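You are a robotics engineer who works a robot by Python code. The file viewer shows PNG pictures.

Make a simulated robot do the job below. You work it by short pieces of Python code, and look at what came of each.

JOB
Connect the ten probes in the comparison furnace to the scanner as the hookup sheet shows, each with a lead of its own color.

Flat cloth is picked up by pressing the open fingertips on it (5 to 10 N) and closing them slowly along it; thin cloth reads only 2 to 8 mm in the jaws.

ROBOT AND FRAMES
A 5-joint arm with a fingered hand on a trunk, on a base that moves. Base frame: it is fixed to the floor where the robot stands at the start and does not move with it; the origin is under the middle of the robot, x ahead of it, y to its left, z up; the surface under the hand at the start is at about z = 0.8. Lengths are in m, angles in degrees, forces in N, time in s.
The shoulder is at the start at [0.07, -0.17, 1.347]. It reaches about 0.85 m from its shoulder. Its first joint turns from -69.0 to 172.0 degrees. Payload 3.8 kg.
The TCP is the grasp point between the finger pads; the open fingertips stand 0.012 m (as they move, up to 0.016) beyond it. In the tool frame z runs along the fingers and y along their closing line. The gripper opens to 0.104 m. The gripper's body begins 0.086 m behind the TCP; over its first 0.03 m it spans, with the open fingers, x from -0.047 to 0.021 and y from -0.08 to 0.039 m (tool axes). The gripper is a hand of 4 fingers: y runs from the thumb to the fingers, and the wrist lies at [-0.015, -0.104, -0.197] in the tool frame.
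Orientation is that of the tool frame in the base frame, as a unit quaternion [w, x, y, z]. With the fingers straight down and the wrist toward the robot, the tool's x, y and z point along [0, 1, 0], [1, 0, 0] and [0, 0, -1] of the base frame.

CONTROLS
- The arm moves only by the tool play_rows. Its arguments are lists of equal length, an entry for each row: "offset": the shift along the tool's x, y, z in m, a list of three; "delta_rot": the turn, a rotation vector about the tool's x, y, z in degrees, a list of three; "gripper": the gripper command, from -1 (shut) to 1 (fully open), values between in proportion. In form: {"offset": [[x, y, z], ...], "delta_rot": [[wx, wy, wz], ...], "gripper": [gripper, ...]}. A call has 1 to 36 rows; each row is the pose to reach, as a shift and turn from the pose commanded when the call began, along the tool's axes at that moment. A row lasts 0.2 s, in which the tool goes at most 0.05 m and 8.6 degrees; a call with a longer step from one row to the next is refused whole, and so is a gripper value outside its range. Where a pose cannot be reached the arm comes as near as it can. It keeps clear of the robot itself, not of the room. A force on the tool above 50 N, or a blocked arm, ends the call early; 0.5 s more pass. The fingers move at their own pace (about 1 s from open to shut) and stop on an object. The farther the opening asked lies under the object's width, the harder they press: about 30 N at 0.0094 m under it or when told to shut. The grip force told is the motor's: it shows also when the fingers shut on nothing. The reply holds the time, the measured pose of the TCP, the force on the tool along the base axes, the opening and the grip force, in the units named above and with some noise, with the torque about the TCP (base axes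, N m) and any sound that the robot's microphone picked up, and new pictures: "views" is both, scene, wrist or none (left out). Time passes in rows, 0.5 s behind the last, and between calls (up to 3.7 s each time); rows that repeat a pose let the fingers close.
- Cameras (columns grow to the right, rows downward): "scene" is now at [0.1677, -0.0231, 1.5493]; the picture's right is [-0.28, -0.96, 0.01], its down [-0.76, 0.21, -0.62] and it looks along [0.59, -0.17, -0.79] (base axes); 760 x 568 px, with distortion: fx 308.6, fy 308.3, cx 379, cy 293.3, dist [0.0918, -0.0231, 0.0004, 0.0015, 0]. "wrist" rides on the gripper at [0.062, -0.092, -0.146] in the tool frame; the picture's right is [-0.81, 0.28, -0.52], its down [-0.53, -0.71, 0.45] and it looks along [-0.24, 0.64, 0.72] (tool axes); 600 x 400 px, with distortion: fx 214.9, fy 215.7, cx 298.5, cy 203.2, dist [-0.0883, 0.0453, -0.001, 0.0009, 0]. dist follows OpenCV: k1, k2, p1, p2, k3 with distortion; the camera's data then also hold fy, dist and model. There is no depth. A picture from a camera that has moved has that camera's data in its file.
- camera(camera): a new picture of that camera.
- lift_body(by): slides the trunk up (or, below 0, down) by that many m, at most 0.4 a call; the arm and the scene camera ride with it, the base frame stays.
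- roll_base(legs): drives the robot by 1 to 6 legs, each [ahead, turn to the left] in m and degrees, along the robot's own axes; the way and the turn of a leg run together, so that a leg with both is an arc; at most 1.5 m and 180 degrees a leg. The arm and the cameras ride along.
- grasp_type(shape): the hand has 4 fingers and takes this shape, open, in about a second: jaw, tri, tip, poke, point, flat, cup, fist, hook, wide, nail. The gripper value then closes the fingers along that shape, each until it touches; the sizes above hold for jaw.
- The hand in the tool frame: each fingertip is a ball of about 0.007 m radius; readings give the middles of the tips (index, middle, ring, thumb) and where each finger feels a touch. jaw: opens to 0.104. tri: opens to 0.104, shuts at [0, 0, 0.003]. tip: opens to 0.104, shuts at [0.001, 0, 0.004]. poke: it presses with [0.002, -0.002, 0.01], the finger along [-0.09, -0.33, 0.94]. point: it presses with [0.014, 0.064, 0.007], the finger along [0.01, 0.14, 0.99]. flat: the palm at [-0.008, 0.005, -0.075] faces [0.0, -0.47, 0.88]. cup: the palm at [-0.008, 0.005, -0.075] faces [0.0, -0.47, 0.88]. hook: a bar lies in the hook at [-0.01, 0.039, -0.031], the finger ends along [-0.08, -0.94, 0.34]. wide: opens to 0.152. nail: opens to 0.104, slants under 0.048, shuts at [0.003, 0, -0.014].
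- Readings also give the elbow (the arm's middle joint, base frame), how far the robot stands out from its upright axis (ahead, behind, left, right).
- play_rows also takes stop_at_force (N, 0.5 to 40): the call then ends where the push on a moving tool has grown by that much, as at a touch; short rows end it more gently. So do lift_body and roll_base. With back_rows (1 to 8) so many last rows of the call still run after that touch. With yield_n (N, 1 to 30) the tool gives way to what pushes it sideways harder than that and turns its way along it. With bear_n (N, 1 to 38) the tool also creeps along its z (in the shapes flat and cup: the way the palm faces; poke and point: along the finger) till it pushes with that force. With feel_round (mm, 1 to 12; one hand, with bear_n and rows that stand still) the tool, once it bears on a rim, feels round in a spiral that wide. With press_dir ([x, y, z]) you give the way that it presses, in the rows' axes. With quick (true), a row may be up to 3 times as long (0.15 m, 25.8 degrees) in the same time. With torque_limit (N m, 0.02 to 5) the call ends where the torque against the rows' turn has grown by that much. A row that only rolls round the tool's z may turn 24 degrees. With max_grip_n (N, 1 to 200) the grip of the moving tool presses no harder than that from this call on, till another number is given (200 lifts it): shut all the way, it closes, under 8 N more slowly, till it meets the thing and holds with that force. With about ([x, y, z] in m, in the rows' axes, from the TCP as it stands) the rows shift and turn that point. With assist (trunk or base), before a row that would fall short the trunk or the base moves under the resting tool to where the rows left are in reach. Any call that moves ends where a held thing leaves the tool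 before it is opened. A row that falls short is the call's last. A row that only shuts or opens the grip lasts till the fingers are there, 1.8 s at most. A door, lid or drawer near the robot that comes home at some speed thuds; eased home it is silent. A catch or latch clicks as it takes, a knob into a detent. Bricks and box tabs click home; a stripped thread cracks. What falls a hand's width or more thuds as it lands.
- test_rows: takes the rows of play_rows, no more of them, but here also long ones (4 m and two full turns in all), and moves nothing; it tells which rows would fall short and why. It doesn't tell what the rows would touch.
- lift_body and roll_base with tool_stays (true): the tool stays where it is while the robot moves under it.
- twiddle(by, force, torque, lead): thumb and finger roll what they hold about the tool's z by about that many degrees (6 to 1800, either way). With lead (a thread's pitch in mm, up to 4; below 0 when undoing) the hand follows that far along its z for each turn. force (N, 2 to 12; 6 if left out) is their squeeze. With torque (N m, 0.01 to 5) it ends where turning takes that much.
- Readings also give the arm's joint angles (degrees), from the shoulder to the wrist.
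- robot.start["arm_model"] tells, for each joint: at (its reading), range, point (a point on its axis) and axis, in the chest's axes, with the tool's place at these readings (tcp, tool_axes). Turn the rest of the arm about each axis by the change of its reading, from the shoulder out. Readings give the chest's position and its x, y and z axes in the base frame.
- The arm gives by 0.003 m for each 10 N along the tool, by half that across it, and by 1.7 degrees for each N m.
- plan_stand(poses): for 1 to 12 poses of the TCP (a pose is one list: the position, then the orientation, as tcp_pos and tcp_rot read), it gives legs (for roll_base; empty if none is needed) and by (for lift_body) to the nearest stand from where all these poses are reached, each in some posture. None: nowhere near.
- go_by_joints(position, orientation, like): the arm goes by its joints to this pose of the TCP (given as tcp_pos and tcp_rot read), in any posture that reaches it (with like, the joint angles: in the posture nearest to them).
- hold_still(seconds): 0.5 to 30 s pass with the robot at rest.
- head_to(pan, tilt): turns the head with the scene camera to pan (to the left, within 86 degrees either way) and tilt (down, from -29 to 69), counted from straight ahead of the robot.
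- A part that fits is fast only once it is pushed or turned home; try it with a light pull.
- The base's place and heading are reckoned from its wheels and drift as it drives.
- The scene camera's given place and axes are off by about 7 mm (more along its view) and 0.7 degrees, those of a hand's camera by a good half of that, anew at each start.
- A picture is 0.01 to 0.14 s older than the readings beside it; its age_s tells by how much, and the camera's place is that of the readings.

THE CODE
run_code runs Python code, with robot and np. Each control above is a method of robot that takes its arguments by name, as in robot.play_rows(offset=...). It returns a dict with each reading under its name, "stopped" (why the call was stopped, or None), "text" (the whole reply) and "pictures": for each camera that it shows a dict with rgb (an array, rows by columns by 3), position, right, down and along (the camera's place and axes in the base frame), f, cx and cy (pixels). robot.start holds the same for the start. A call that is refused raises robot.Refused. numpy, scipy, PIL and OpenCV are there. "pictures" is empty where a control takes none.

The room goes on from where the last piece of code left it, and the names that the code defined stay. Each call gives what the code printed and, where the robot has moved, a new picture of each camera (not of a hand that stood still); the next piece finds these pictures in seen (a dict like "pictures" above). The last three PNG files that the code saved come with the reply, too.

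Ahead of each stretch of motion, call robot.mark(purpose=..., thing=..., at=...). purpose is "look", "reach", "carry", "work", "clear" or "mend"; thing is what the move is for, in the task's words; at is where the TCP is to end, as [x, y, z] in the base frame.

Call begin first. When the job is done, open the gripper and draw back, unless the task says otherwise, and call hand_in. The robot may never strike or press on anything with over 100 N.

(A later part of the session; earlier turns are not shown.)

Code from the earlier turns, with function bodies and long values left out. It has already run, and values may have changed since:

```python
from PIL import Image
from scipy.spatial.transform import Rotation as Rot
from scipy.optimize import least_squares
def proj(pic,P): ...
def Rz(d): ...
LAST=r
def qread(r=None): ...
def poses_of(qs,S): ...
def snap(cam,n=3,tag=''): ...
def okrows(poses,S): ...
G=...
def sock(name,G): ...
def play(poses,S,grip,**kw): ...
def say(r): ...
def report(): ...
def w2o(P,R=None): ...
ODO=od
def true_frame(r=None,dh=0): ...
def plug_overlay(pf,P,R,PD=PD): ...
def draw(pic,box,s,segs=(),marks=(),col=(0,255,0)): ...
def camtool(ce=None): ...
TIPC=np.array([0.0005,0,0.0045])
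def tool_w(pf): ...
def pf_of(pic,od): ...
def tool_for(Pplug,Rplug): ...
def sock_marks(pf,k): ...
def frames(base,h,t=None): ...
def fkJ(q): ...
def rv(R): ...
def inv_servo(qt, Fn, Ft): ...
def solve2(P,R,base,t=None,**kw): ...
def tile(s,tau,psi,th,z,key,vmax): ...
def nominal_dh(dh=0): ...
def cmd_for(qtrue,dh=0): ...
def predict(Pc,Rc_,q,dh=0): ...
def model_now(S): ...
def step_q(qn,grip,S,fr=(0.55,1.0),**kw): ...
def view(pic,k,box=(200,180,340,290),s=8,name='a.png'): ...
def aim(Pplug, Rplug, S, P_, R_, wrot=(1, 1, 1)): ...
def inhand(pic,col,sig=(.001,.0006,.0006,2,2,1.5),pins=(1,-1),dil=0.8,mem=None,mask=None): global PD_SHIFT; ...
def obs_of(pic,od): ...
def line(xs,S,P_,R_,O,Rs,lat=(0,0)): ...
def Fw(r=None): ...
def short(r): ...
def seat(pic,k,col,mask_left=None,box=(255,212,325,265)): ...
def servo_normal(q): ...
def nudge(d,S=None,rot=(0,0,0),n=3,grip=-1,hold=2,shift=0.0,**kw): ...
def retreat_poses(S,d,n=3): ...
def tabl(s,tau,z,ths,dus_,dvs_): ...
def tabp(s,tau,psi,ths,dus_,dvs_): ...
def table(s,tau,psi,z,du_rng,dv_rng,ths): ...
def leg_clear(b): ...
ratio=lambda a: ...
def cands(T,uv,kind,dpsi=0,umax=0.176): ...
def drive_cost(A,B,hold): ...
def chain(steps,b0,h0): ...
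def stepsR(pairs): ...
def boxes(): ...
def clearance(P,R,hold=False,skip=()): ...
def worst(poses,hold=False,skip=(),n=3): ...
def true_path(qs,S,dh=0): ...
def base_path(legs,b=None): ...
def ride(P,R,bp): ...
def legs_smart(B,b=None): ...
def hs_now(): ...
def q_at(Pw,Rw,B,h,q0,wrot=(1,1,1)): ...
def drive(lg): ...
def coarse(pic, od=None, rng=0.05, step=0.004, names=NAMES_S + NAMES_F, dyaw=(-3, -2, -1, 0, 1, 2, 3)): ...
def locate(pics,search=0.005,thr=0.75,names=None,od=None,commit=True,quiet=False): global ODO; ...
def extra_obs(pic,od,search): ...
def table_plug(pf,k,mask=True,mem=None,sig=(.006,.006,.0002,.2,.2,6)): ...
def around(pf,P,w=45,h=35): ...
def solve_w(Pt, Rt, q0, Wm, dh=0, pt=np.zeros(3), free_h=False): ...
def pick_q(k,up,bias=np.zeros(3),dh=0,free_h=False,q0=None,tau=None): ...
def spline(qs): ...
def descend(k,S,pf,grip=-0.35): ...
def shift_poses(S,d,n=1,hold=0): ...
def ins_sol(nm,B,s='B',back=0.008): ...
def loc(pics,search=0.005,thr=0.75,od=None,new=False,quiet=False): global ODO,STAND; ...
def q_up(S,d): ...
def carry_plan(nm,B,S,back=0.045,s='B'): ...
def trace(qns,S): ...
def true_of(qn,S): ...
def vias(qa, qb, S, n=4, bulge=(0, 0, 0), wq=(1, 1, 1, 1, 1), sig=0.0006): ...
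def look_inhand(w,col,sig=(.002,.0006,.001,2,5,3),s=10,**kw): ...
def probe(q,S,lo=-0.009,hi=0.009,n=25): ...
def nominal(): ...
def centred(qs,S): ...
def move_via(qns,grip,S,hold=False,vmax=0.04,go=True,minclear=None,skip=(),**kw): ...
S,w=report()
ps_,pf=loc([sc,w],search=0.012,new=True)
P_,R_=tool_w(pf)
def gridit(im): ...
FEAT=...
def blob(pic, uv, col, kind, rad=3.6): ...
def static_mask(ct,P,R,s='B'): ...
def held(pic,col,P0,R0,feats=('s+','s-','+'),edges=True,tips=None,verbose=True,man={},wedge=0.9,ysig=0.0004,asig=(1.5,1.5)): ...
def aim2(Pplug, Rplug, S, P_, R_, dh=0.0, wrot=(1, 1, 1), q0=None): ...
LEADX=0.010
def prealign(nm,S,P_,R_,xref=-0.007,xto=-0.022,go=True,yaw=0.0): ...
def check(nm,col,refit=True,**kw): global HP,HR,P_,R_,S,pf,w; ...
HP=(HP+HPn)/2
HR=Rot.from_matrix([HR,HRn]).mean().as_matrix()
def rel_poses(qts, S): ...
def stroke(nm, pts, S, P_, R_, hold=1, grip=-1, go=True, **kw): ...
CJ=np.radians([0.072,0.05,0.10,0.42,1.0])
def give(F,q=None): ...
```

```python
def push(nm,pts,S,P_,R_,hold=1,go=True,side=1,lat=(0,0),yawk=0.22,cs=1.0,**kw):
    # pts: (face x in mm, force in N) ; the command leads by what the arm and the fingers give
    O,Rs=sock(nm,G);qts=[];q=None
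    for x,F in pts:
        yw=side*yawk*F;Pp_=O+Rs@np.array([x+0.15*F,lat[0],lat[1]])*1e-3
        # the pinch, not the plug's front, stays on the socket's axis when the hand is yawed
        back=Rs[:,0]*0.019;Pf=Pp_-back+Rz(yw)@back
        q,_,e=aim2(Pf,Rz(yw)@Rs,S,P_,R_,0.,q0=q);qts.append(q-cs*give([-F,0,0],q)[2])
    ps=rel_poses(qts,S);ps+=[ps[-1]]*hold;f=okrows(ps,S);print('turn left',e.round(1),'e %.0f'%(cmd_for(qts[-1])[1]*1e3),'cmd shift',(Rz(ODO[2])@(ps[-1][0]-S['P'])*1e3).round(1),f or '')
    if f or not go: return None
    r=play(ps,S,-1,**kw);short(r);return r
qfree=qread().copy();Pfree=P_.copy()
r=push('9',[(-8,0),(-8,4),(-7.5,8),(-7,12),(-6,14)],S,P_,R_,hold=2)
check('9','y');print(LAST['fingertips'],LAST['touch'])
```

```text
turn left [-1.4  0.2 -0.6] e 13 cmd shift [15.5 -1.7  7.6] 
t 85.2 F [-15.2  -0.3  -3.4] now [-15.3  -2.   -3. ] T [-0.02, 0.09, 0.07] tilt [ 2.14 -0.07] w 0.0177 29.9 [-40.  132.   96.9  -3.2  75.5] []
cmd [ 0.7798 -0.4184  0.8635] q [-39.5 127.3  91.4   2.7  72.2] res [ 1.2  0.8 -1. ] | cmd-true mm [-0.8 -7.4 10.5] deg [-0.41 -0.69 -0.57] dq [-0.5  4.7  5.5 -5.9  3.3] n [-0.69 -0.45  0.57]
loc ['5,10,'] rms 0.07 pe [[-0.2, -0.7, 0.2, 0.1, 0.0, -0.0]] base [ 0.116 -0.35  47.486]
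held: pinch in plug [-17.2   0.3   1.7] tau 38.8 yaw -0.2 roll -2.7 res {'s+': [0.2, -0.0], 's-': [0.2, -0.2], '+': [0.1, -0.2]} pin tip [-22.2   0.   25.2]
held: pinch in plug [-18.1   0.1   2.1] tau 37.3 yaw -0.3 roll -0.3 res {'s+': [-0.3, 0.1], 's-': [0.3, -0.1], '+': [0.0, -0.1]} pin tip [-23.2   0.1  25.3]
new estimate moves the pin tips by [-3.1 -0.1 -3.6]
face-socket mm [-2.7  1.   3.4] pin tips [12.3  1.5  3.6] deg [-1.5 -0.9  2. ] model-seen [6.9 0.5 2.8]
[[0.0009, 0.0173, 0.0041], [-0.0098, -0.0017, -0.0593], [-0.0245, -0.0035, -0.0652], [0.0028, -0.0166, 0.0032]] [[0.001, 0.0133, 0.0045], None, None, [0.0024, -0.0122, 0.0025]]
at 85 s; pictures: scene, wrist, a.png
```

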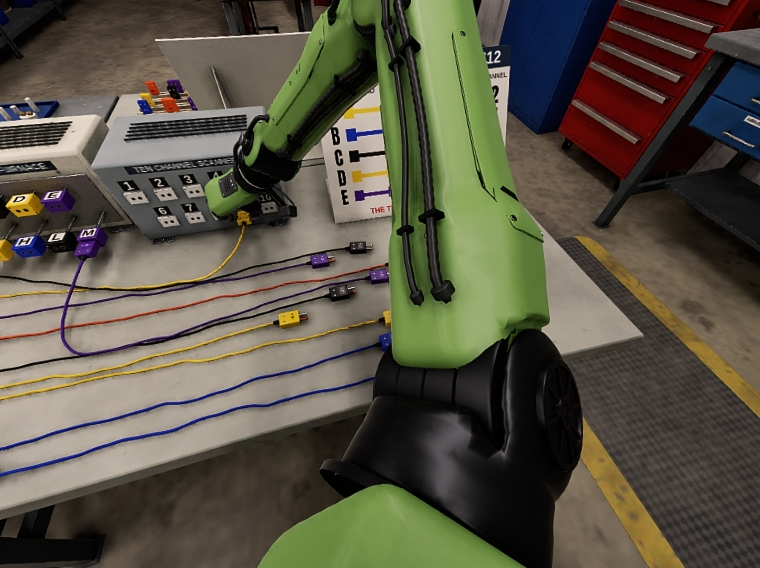

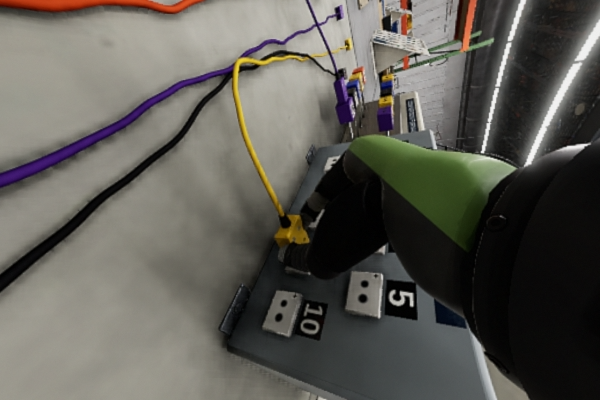

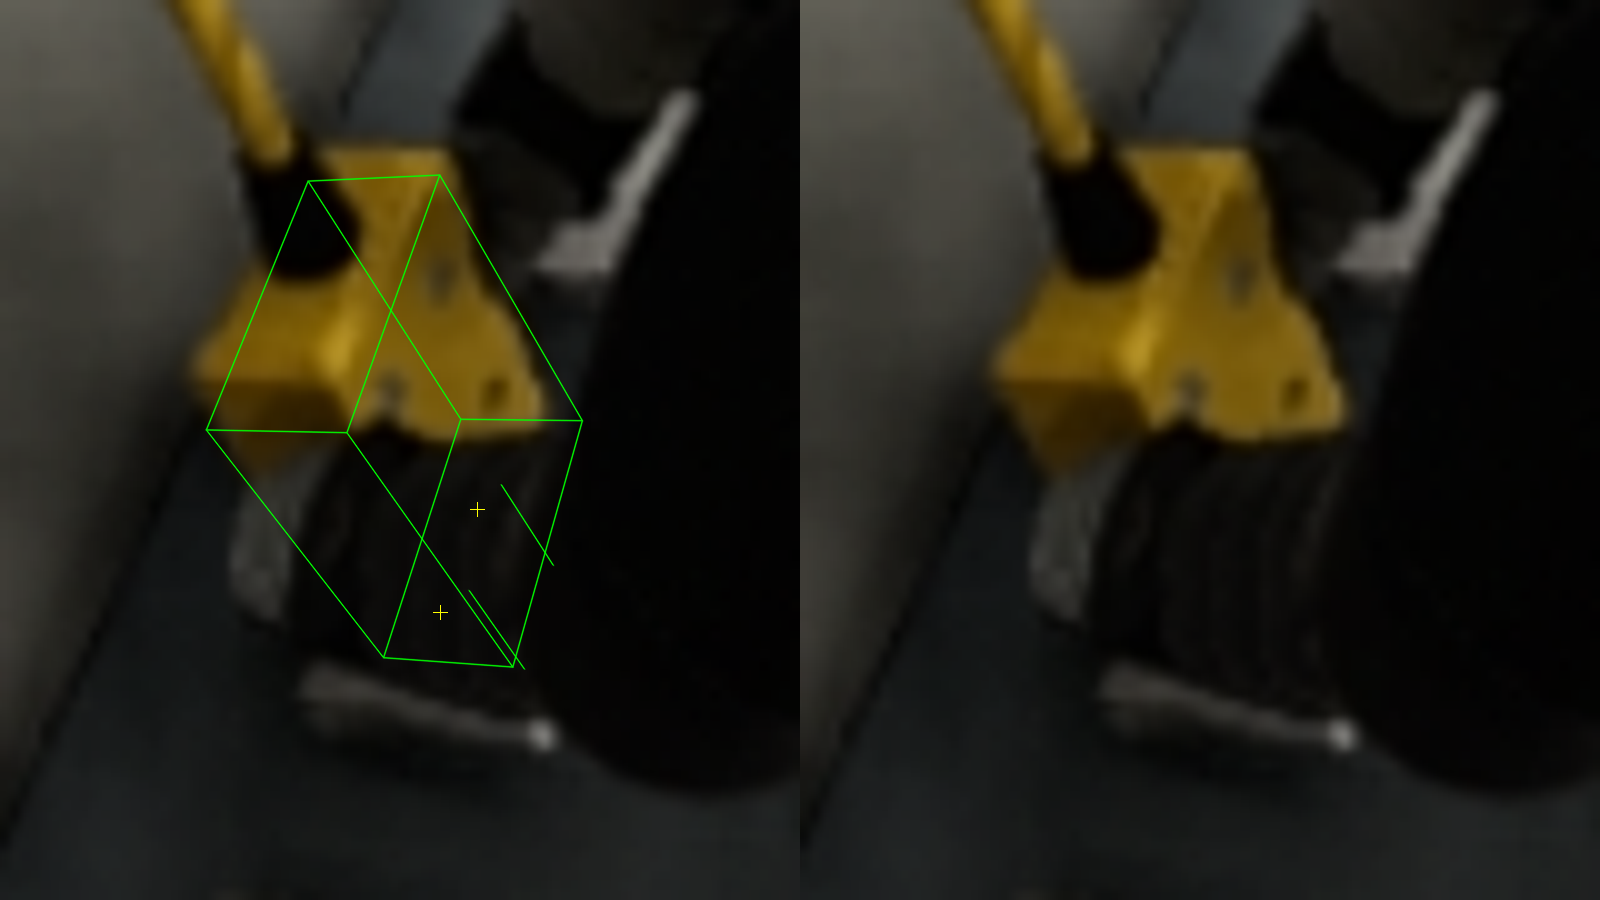

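```python
def rel_move(d,S,rot=(0,0,0),n=3,hold=1,grip=-1,go=True,**kw):
    # shift the pinch by d (world) and turn the hand by rot, from the present command
    Pm,Rm,qm=model_now(S);qts=[];q=qm
    for t in np.linspace(0,1,n+1)[1:]:
        q,_,e,_=solve_w(Pm+Rm@TIPC+np.array(d)*t,Rot.from_rotvec(np.radians(rot)*t).as_matrix()@Rm,q,np.eye(3),0,TIPC);qts.append(q)
    ps=rel_poses(qts,S);ps+=[ps[-1]]*hold;f=okrows(ps,S);print('turn left',e.round(1),'cmd shift',(Rz(ODO[2])@(ps[-1][0]-S['P'])*1e3).round(1),f or '')
    if f or not go: return None
    r=play(ps,S,grip,**kw);short(r);return r
HP9,HR9=HP.copy(),HR.copy()
r=rel_move([0.007,-0.0005,-0.0025],S,rot=(0,0,1.0),n=3,hold=2)
HP,HR=HPn,HRn
check('9','y');print(LAST['fingertips'],LAST['touch']);say(r)
```

```text
turn left [-1.3  0.1 -0.8] cmd shift [ 6.  -1.1 -1.5] 
t 86.3 F [-21.4  -3.2   0.1] now [-21.8  -3.4   0.1] T [-0.1, 0.13, 0.07] tilt [ 2.1  -0.13] w 0.0183 29.8 [-41.5 133.7  94.7  -1.4  76.3] []
cmd [ 0.7855 -0.4208  0.862 ] q [-40.8 128.5  89.4   4.3  72.7] res [ 1.2  0.7 -1. ] | cmd-true mm [-0.1 -8.  10.8] deg [-0.34 -0.68 -0.56] dq [-0.7  5.2  5.3 -5.7  3.6] n [-0.71 -0.42  0.57]
loc ['5,10,'] rms 0.07 pe [[-0.4, 0.6, 1.3, 0.1, 0.0, 0.0]] base [ 0.115 -0.35  47.477]
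held: pinch in plug [-13.9   0.2   0.8] tau 38.9 yaw -0.6 roll -5.7 res {'s+': [-0.1, 0.1], 's-': [0.8, -0.1], '+': [0.1, -0.7]} pin tip [-18.5  -0.6  22.6]
held: pinch in plug [-15.3   0.2   1.2] tau 35.5 yaw -1.4 roll -0.4 res {'s+': [-0.9, 0.3], 's-': [1.0, -0.0], '+': [-0.0, -0.3]} pin tip [-20.5  -1.1  22.4]
new estimate moves the pin tips by [-4.2 -1.   0.2]
face-socket mm [-0.9  1.7  0. ] pin tips [14.1  2.  -0.7] deg [-1.9  2.9  1.4] model-seen [ 8.  -1.8  2.1]
[[0.0012, 0.0158, 0.0042], [-0.0098, -0.0017, -0.0593], [-0.0245, -0.0035, -0.0652], [0.0057, -0.0163, 0.0035]] [[0.0014, 0.0135, 0.0037], None, None, [0.0063, -0.0126, 0.0026]]
clock: 86.3 | tcp_pos: [0.7862, -0.4129, 0.8527] | wrist_force: [-22.0, 1.3, 0.1] | mean force: [-21.6, 1.35, 0.06] | ft_torque: [-0.1, 0.13, 0.07] | grip_width: 0.0183 | finger_force: 29.8 | fingertips: [[0.0012, 0.0158, 0.0042], [-0.0098, -0.0017, -0.0593], [-0.0245, -0.0035, -0.0652], [0.0057, -0.0163, 0.0035]] | touch: [[0.0014, 0.0135, 0.0037], -, -, [0.0063, -0.0126, 0.0026]] | joint angles: [-41.5, 133.7, 0.0, 94.7, 0.0, -1.4, 76.3] | joints allow a turn about the tool's z of: [0.0, 0.0] | robot x, y, heading: [0.0254, -0.3801, 35.3] | chest position: [0.0482, -0.4144, 1.0717] | stops so far: 7
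at 86 s; pictures: scene, wrist, a.png
```

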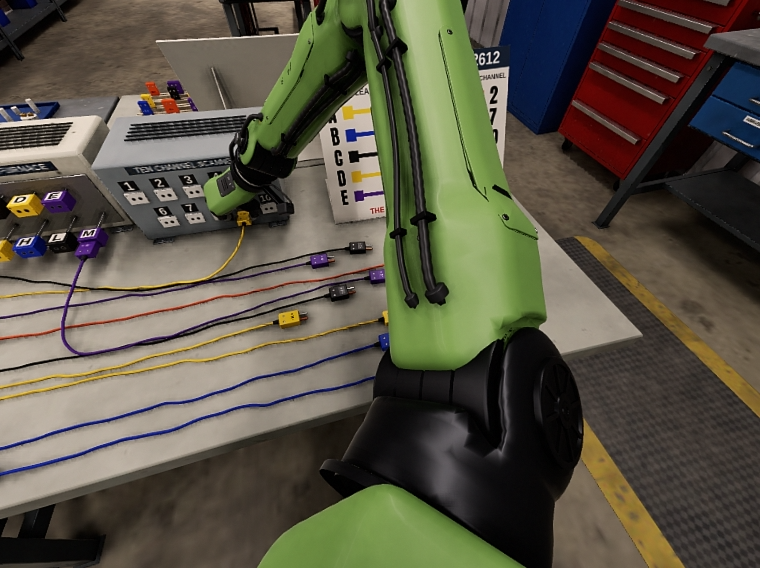

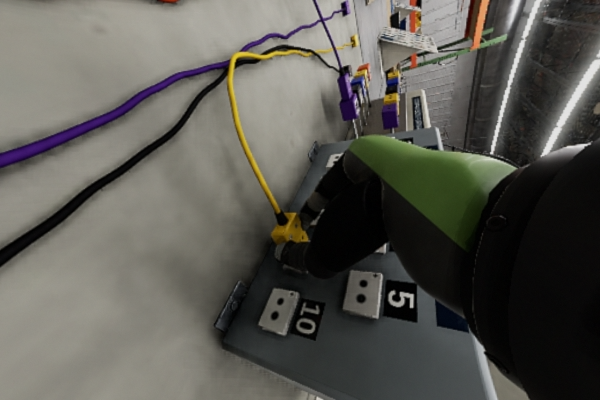

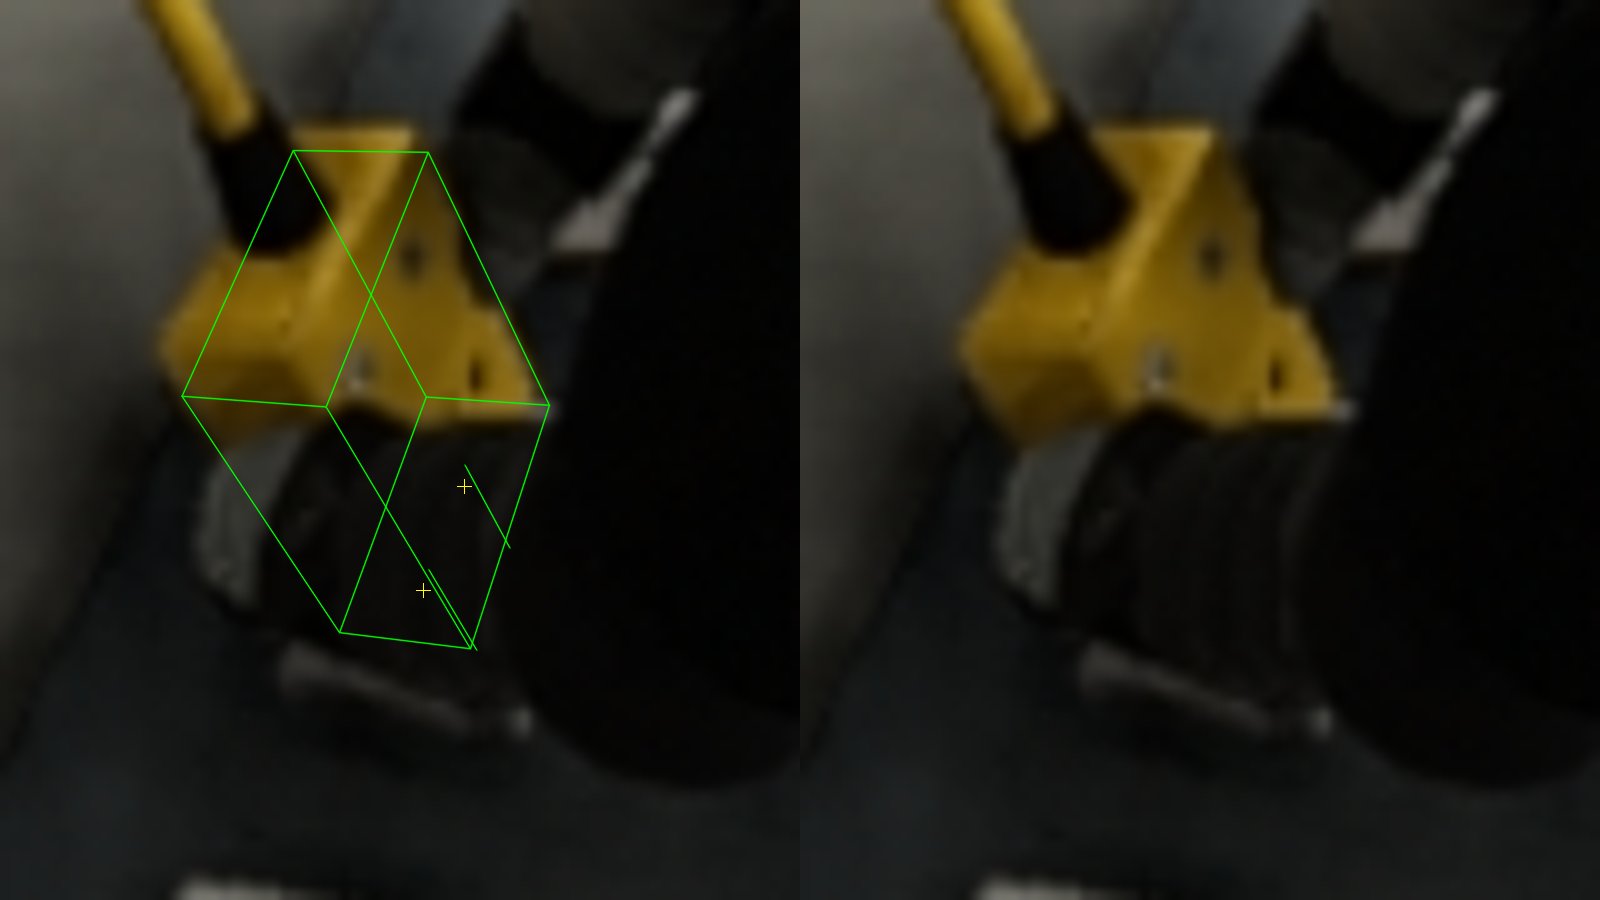

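```python
def depth(pf,nm,col,x0=-0.004,feats=('s+','s-','+')):
    # where along the socket's axis the plug's marks lie
    O,Rs=sock(nm,G);x=x0;out=[]
    pts={k:blob(pf,proj(dict(camtool(),rgb=pf['rgb']),HPn+HRn@np.array(FEAT[k])),col,k) for k in feats}
    f=lambda y:np.r_[np.concatenate([(proj(pf,O+Rs@(Rot.from_rotvec(np.radians(y[3:])).as_matrix()@(np.array(FEAT[k])-[0.005,0,0])+[0.005,0,0]+y[:3]*1e-3))-b)/0.25 for k,b in pts.items() if b is not None]),y[1:3]/0.3,y[3:]/2]
    s=least_squares(f,[x0*1e3,0,0,0,0,0]);print('depth: face at %.1f mm'%s.x[0],'side',s.x[1:3].round(1),'deg',s.x[3:].round(1),'rms %.2f'%(np.sqrt(np.mean(s.fun[:-5]**2))*0.25));return s.x
def loads(nm,r=None):
    r=r or LAST;O,Rs=sock(nm,G);Q=Rz(ODO[2]);F=Fw(r);T=Q@np.array(r['ft_torque']);M=T-np.cross(O+[0.004,0,0]-P_,F);print('force',F,'moment at the pins',M.round(3));return F,M
depth(pf,'9','y');loads('9')
sc=snap('scene',3);ps_,=loc([sc]);O,Rs=sock('9',G)
box=around(ps_,O,25,20);Image.fromarray(np.hstack([draw(sc,box,16,plug_overlay(ps_,O,Rs)),draw(sc,box,16)])).save('b.png')
box=(255,200,335,290);Image.fromarray(np.hstack([draw(w,box,10,plug_overlay(pf,O,Rs)),draw(w,box,10,plug_overlay(pf,O-[0.005,0,0],Rs))])).save('a.png')
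```

```text
depth: face at -5.9 mm side [0.  0.1] deg [ 3.   2.7 -0.6] rms 0.21
force [-21.4  -3.2   0.1] moment at the pins [-0.103 -0.039  0.173]
loc ['1,2,3,6,7,10,D,E,H,'] rms 0.06 pe [[-0.8, -0.7, 0.2, -0.0, 0.0, -0.0]] base [ 0.115 -0.35  47.508]
at 86 s; pictures: b.png, a.png
```

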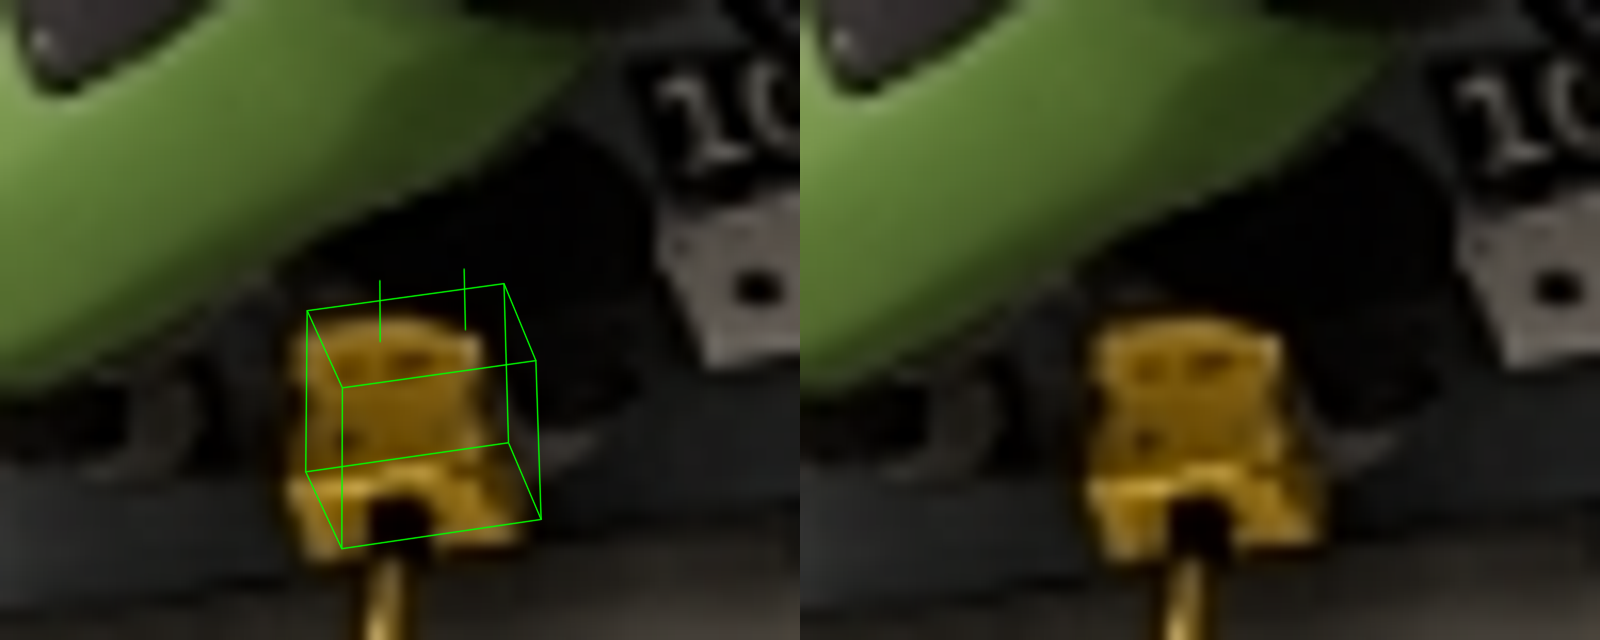

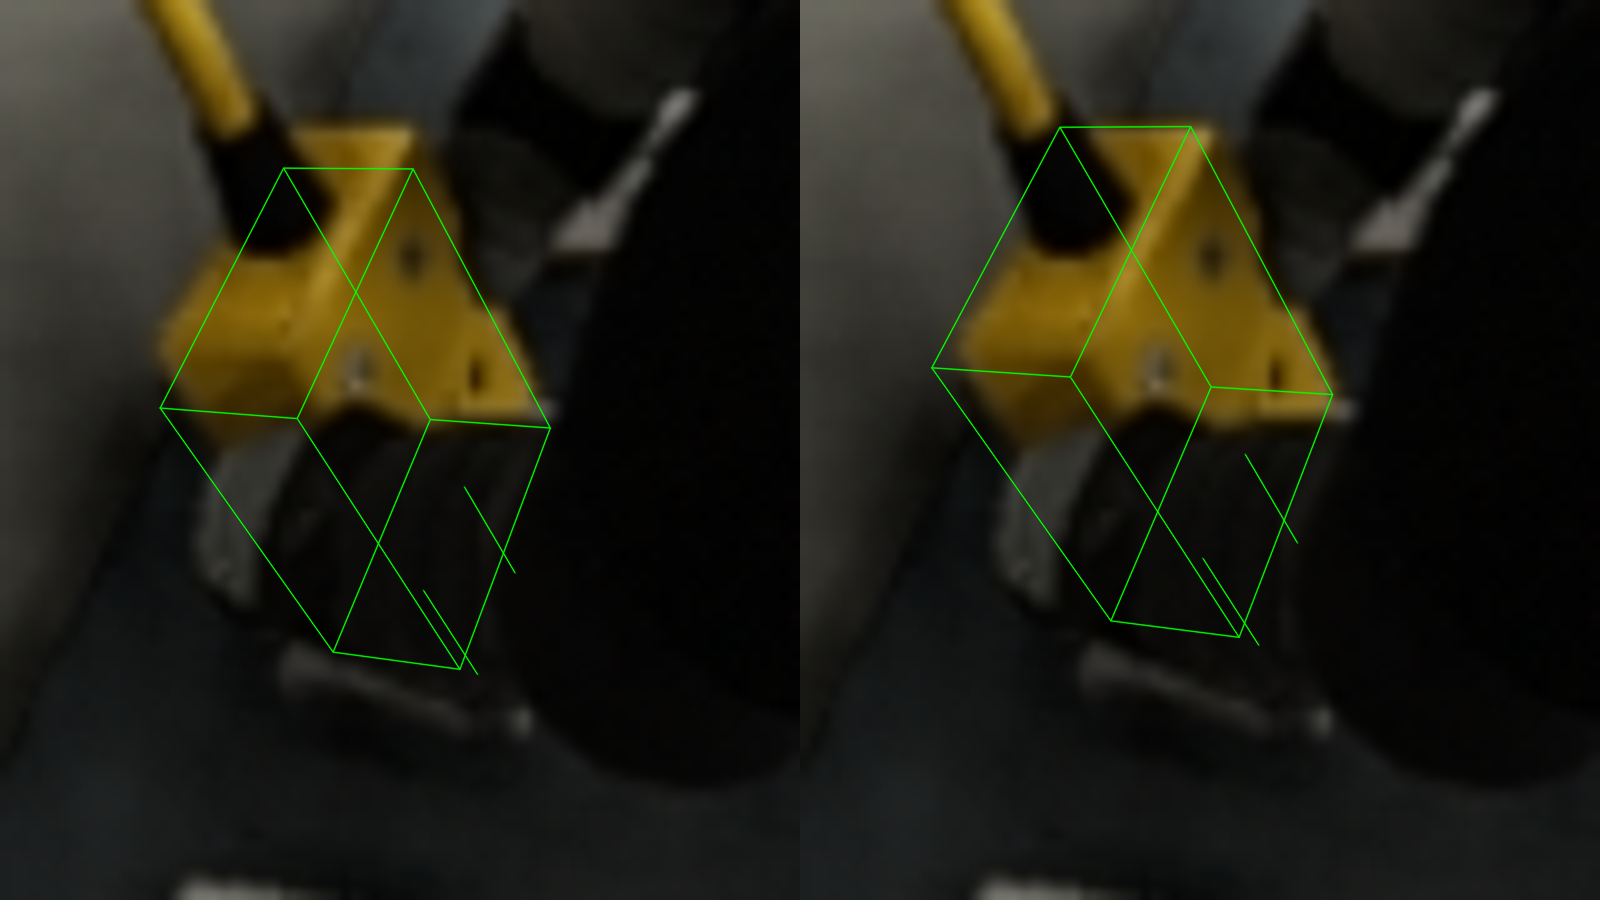

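```python
r=rel_move([0.0005,-0.0015,-0.0003],S,rot=(-2.3,0,3.5),n=3,hold=2)
HP,HR=HPn,HRn
check('9','y');print(LAST['fingertips'],LAST['touch']);depth(pf,'9','y');loads('9')
```

```text
turn left [0.3 0.  0.2] cmd shift [ 0.2 -1.8 -0.5] 
t 87.4 F [-21.1  -1.8   1.3] now [-21.2  -2.6   1.1] T [-0.08, 0.11, 0.11] tilt [ 2.09 -0.14] w 0.0184 30.0 [-41.9 134.1  92.6   3.1  73.2] []
cmd [ 0.7855 -0.4231  0.8616] q [-41.1 128.5  87.6   8.2  69.3] res [ 1.4  0.8 -1.1] | cmd-true mm [ -0.6 -11.1   9.7] deg [-0.12 -0.81 -0.8 ] dq [-0.8  5.6  5.  -5.1  3.9] n [-0.72 -0.42  0.54]
loc ['5,10,'] rms 0.07 pe [[0.7, -0.0, 0.7, 0.1, 0.0, -0.0]] base [ 0.115 -0.35  47.523]
held: pinch in plug [-15.9   0.1   1.8] tau 40.5 yaw -3.2 roll -9.7 res {'s+': [-0.4, -0.0], 's-': [1.3, 0.0], '+': [0.1, -0.9]} pin tip [-17.5  -0.3  24.3]
held: pinch in plug [-18.2   0.1   2.8] tau 31.3 yaw -5.6 roll -0.3 res {'s+': [-1.2, -0.1], 's-': [0.7, 0.1], '+': [-0.0, -0.1]} pin tip [-21.9  -2.1  22.5]
new estimate moves the pin tips by [ 0.7 -0.4 -0.6]
face-socket mm [-4.1  1.5  0.4] pin tips [10.9  2.7 -0.1] deg [-2.6  2.   4.6] model-seen [ 7.5 -3.8  1.8]
[[0.0014, 0.0176, 0.0037], [-0.0098, -0.0017, -0.0593], [-0.0245, -0.0035, -0.0652], [0.0083, -0.0152, 0.0021]] [[0.0015, 0.0132, 0.004], None, None, [0.0074, -0.0103, 0.0022]]
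depth: face at -5.8 mm side [-0.  0.] deg [ 4.7  2.7 -0.4] rms 0.25
force [-21.1  -1.8   1.3] moment at the pins [-0.087 -0.029  0.179]
at 87 s; pictures: scene, wrist, a.png
```

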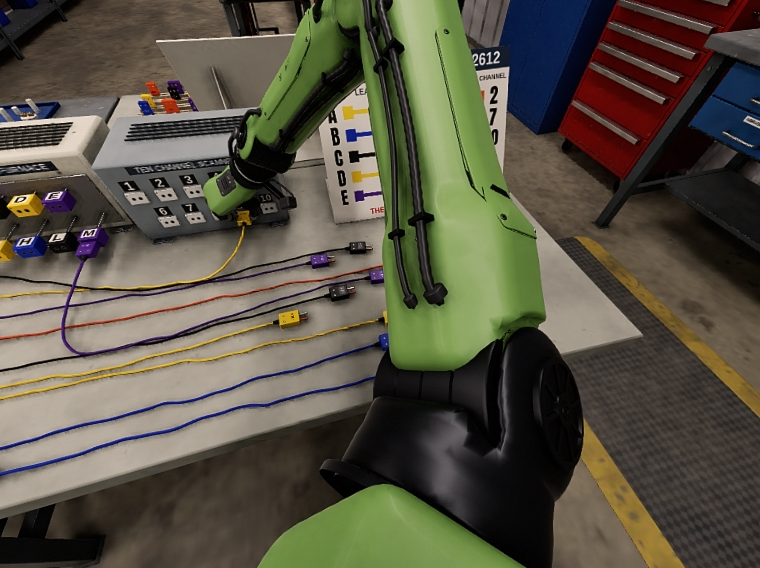

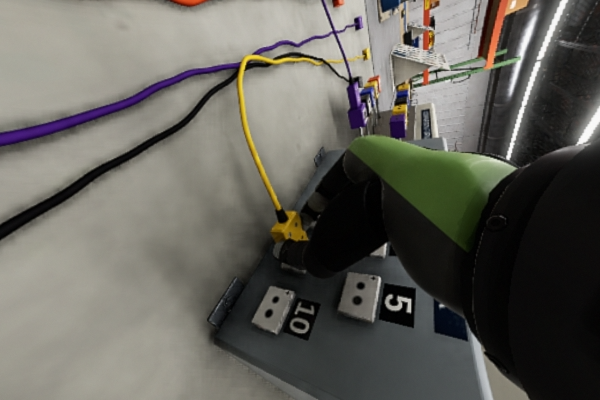

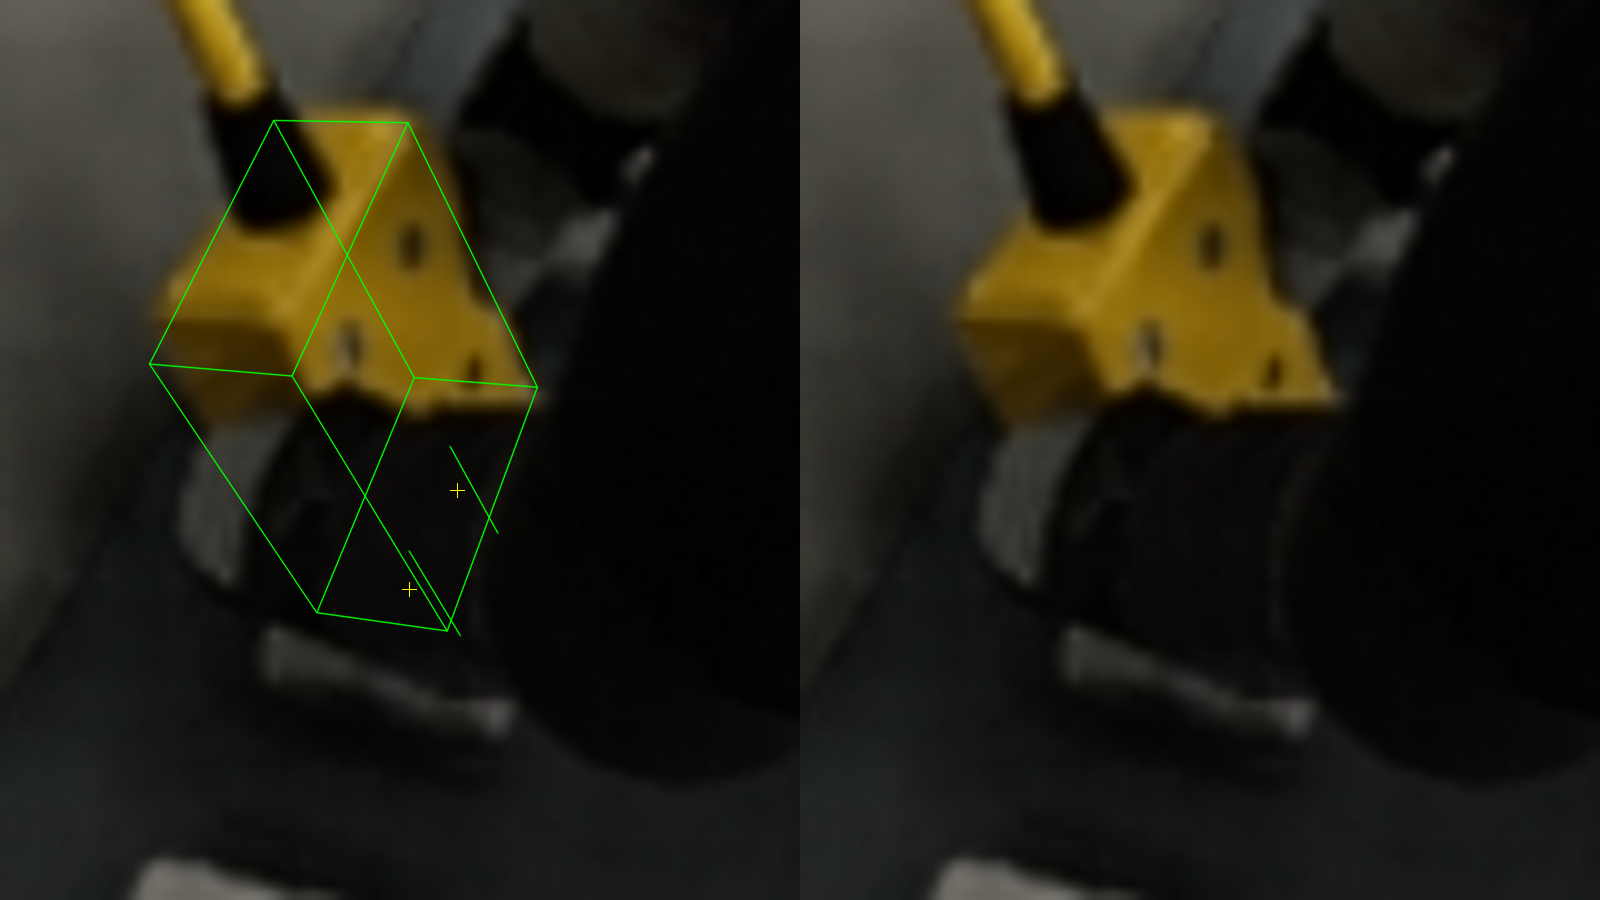

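```python
r=rel_move([0.0,-0.004,0.0],S,rot=(0.6,0,-1.0),n=3,hold=2)
HP,HR=HPn,HRn
check('9','y');print(LAST['fingertips'],LAST['touch']);depth(pf,'9','y');loads('9')
```

```text
turn left [ 0.5 -0.   0.3] cmd shift [ 0.2 -3.8 -0.2] 
t 88.6 F [-18.1   5.    0.6] now [-18.8   4.3   0.2] T [0.03, 0.04, 0.24] tilt [ 2.07 -0.06] w 0.0198 29.9 [-41.3 132.4  93.6   1.6  72.3] []
cmd [ 0.7853 -0.4263  0.8617] q [-40.5 127.3  88.1   7.6  69.1] res [ 1.3  0.7 -0.9] | cmd-true mm [  0.  -10.8   9.7] deg [ 0.11 -0.6  -0.75] dq [-0.8  5.1  5.5 -6.   3.2] n [-0.72 -0.43  0.54]
loc ['5,10,'] rms 0.07 pe [[1.3, -0.6, 0.7, 0.1, 0.0, -0.0]] base [ 0.115 -0.35  47.56 ]
held: pinch in plug [-15.   -0.    1.7] tau 36.5 yaw -4.2 roll -3.4 res {'s+': [0.0, -1.1], 's-': [1.0, 0.1], '+': [0.1, -0.6]} pin tip [-19.    2.4  22. ]
held: pinch in plug [-16.2  -0.    2.2] tau 32.8 yaw -4.6 roll -0.3 res {'s+': [-1.1, -0.5], 's-': [0.5, 0.5], '+': [0.0, -0.0]} pin tip [-20.9   2.   21.5]
new estimate moves the pin tips by [-1.   3.5  1.2]
face-socket mm [-2.5 -2.3 -0.5] pin tips [12.5 -2.2 -0.6] deg [0.4 0.3 0.4] model-seen [ 6.9 -3.1  2.2]
[[0.0001, 0.021, 0.0047], [-0.0098, -0.0017, -0.0593], [-0.0245, -0.0035, -0.0652], [0.0079, -0.0121, 0.0008]] [[0.0003, 0.0172, 0.0035], None, None, [0.0071, -0.0063, 0.0012]]
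depth: face at -4.2 mm side [0.1 0. ] deg [ 1.3  0.6 -1. ] rms 0.29
force [-18.1   5.    0.6] moment at the pins [-0.016 -0.069  0.082]
at 89 s; pictures: scene, wrist, a.png
```

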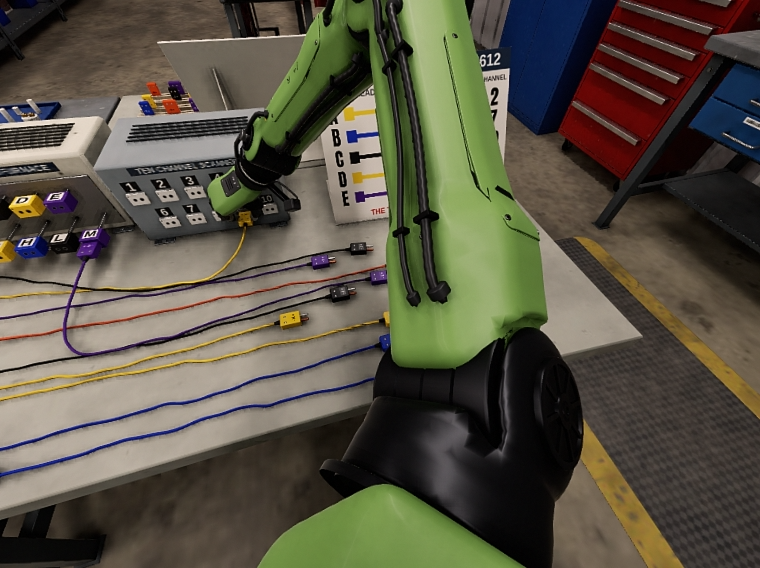

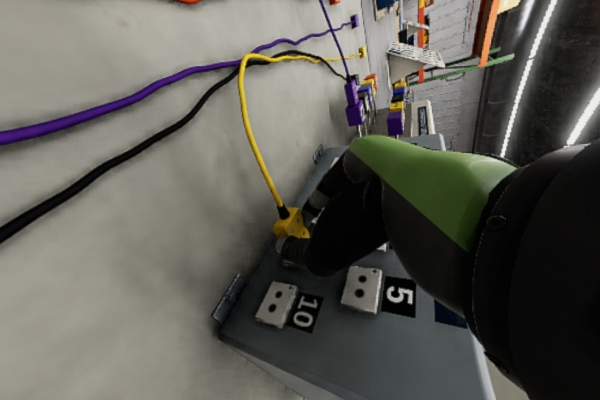

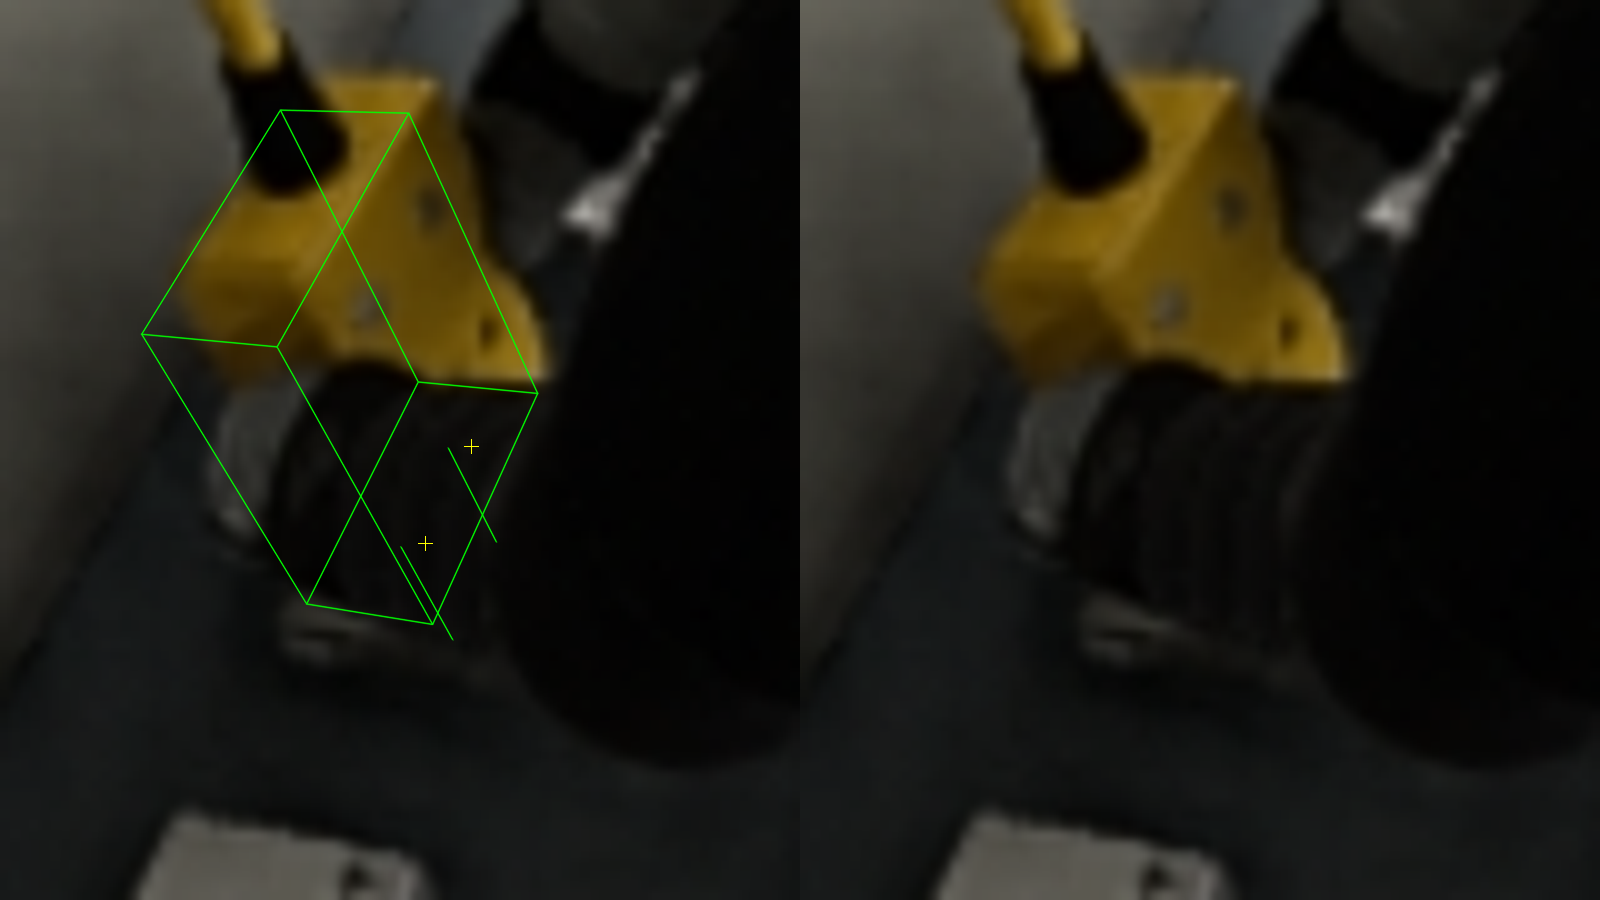

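```python
r=rel_move([0.005,-0.0015,0.0],S,rot=(0,0,0),n=3,hold=2)
HP,HR=HPn,HRn
check('9','y');print(LAST['fingertips'],LAST['touch']);depth(pf,'9','y');loads('9')
```

```text
turn left [-0.4  0.  -0.2] cmd shift [ 4.4 -1.8  0.5] 
t 89.6 F [-21.8   4.1   0.6] now [-21.7   4.   -0.3] T [0.05, 0.12, 0.31] tilt [ 2.05 -0.09] w 0.0206 29.9 [-41.2 132.4  92.4   3.2  72.4] []
cmd [ 0.7892 -0.4293  0.8619] q [-41.  127.6  86.9   8.4  69.3] res [ 1.2  0.7 -0.9] | cmd-true mm [ -0.4 -11.2  10.6] deg [-0.47 -0.79 -1.11] dq [-0.2  4.8  5.5 -5.2  3.1] n [-0.73 -0.41  0.54]
loc ['5,10,'] rms 0.07 pe [[-0.7, -0.2, 1.6, 0.1, 0.0, -0.0]] base [ 0.115 -0.35  47.505]
held: pinch in plug [-12.2  -0.1  -0.3] tau 34.4 yaw 0.3 roll -1.8 res {'s+': [-0.2, -1.9], 's-': [2.1, -0.1], '+': [-1.3, 3.9]} pin tip [-18.4   6.3  18. ]
held: pinch in plug [-18.4  -0.1  -5.4] tau -3.2 yaw -0.4 roll -0.0 res {'s+': [-0.7, -2.0], 's-': [0.2, 0.1], '+': [0.0, 0.1]} pin tip [-28.8   5.9  -4.4]
new estimate moves the pin tips by [-5.1  4.  14.6]
face-socket mm [-0.9 -0.3  0.4] pin tips [14.1 -0.1  0.6] deg [-2.6 -0.5  0.7] model-seen [ 9.8 -3.2  1.3]
[[-0.0003, 0.0221, 0.0043], [-0.0098, -0.0017, -0.0593], [-0.0245, -0.0035, -0.0652], [0.0087, -0.0101, 0.0013]] [[0.0012, 0.0189, 0.0041], None, None, [0.0086, -0.0066, 0.0008]]
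depth: face at -3.8 mm side [2.6 3.4] deg [ 6.8 -3.2  3.5] rms 2.56
force [-21.8   4.1   0.6] moment at the pins [-0.008 -0.017  0.14 ]
at 90 s; pictures: scene, wrist, a.png
```

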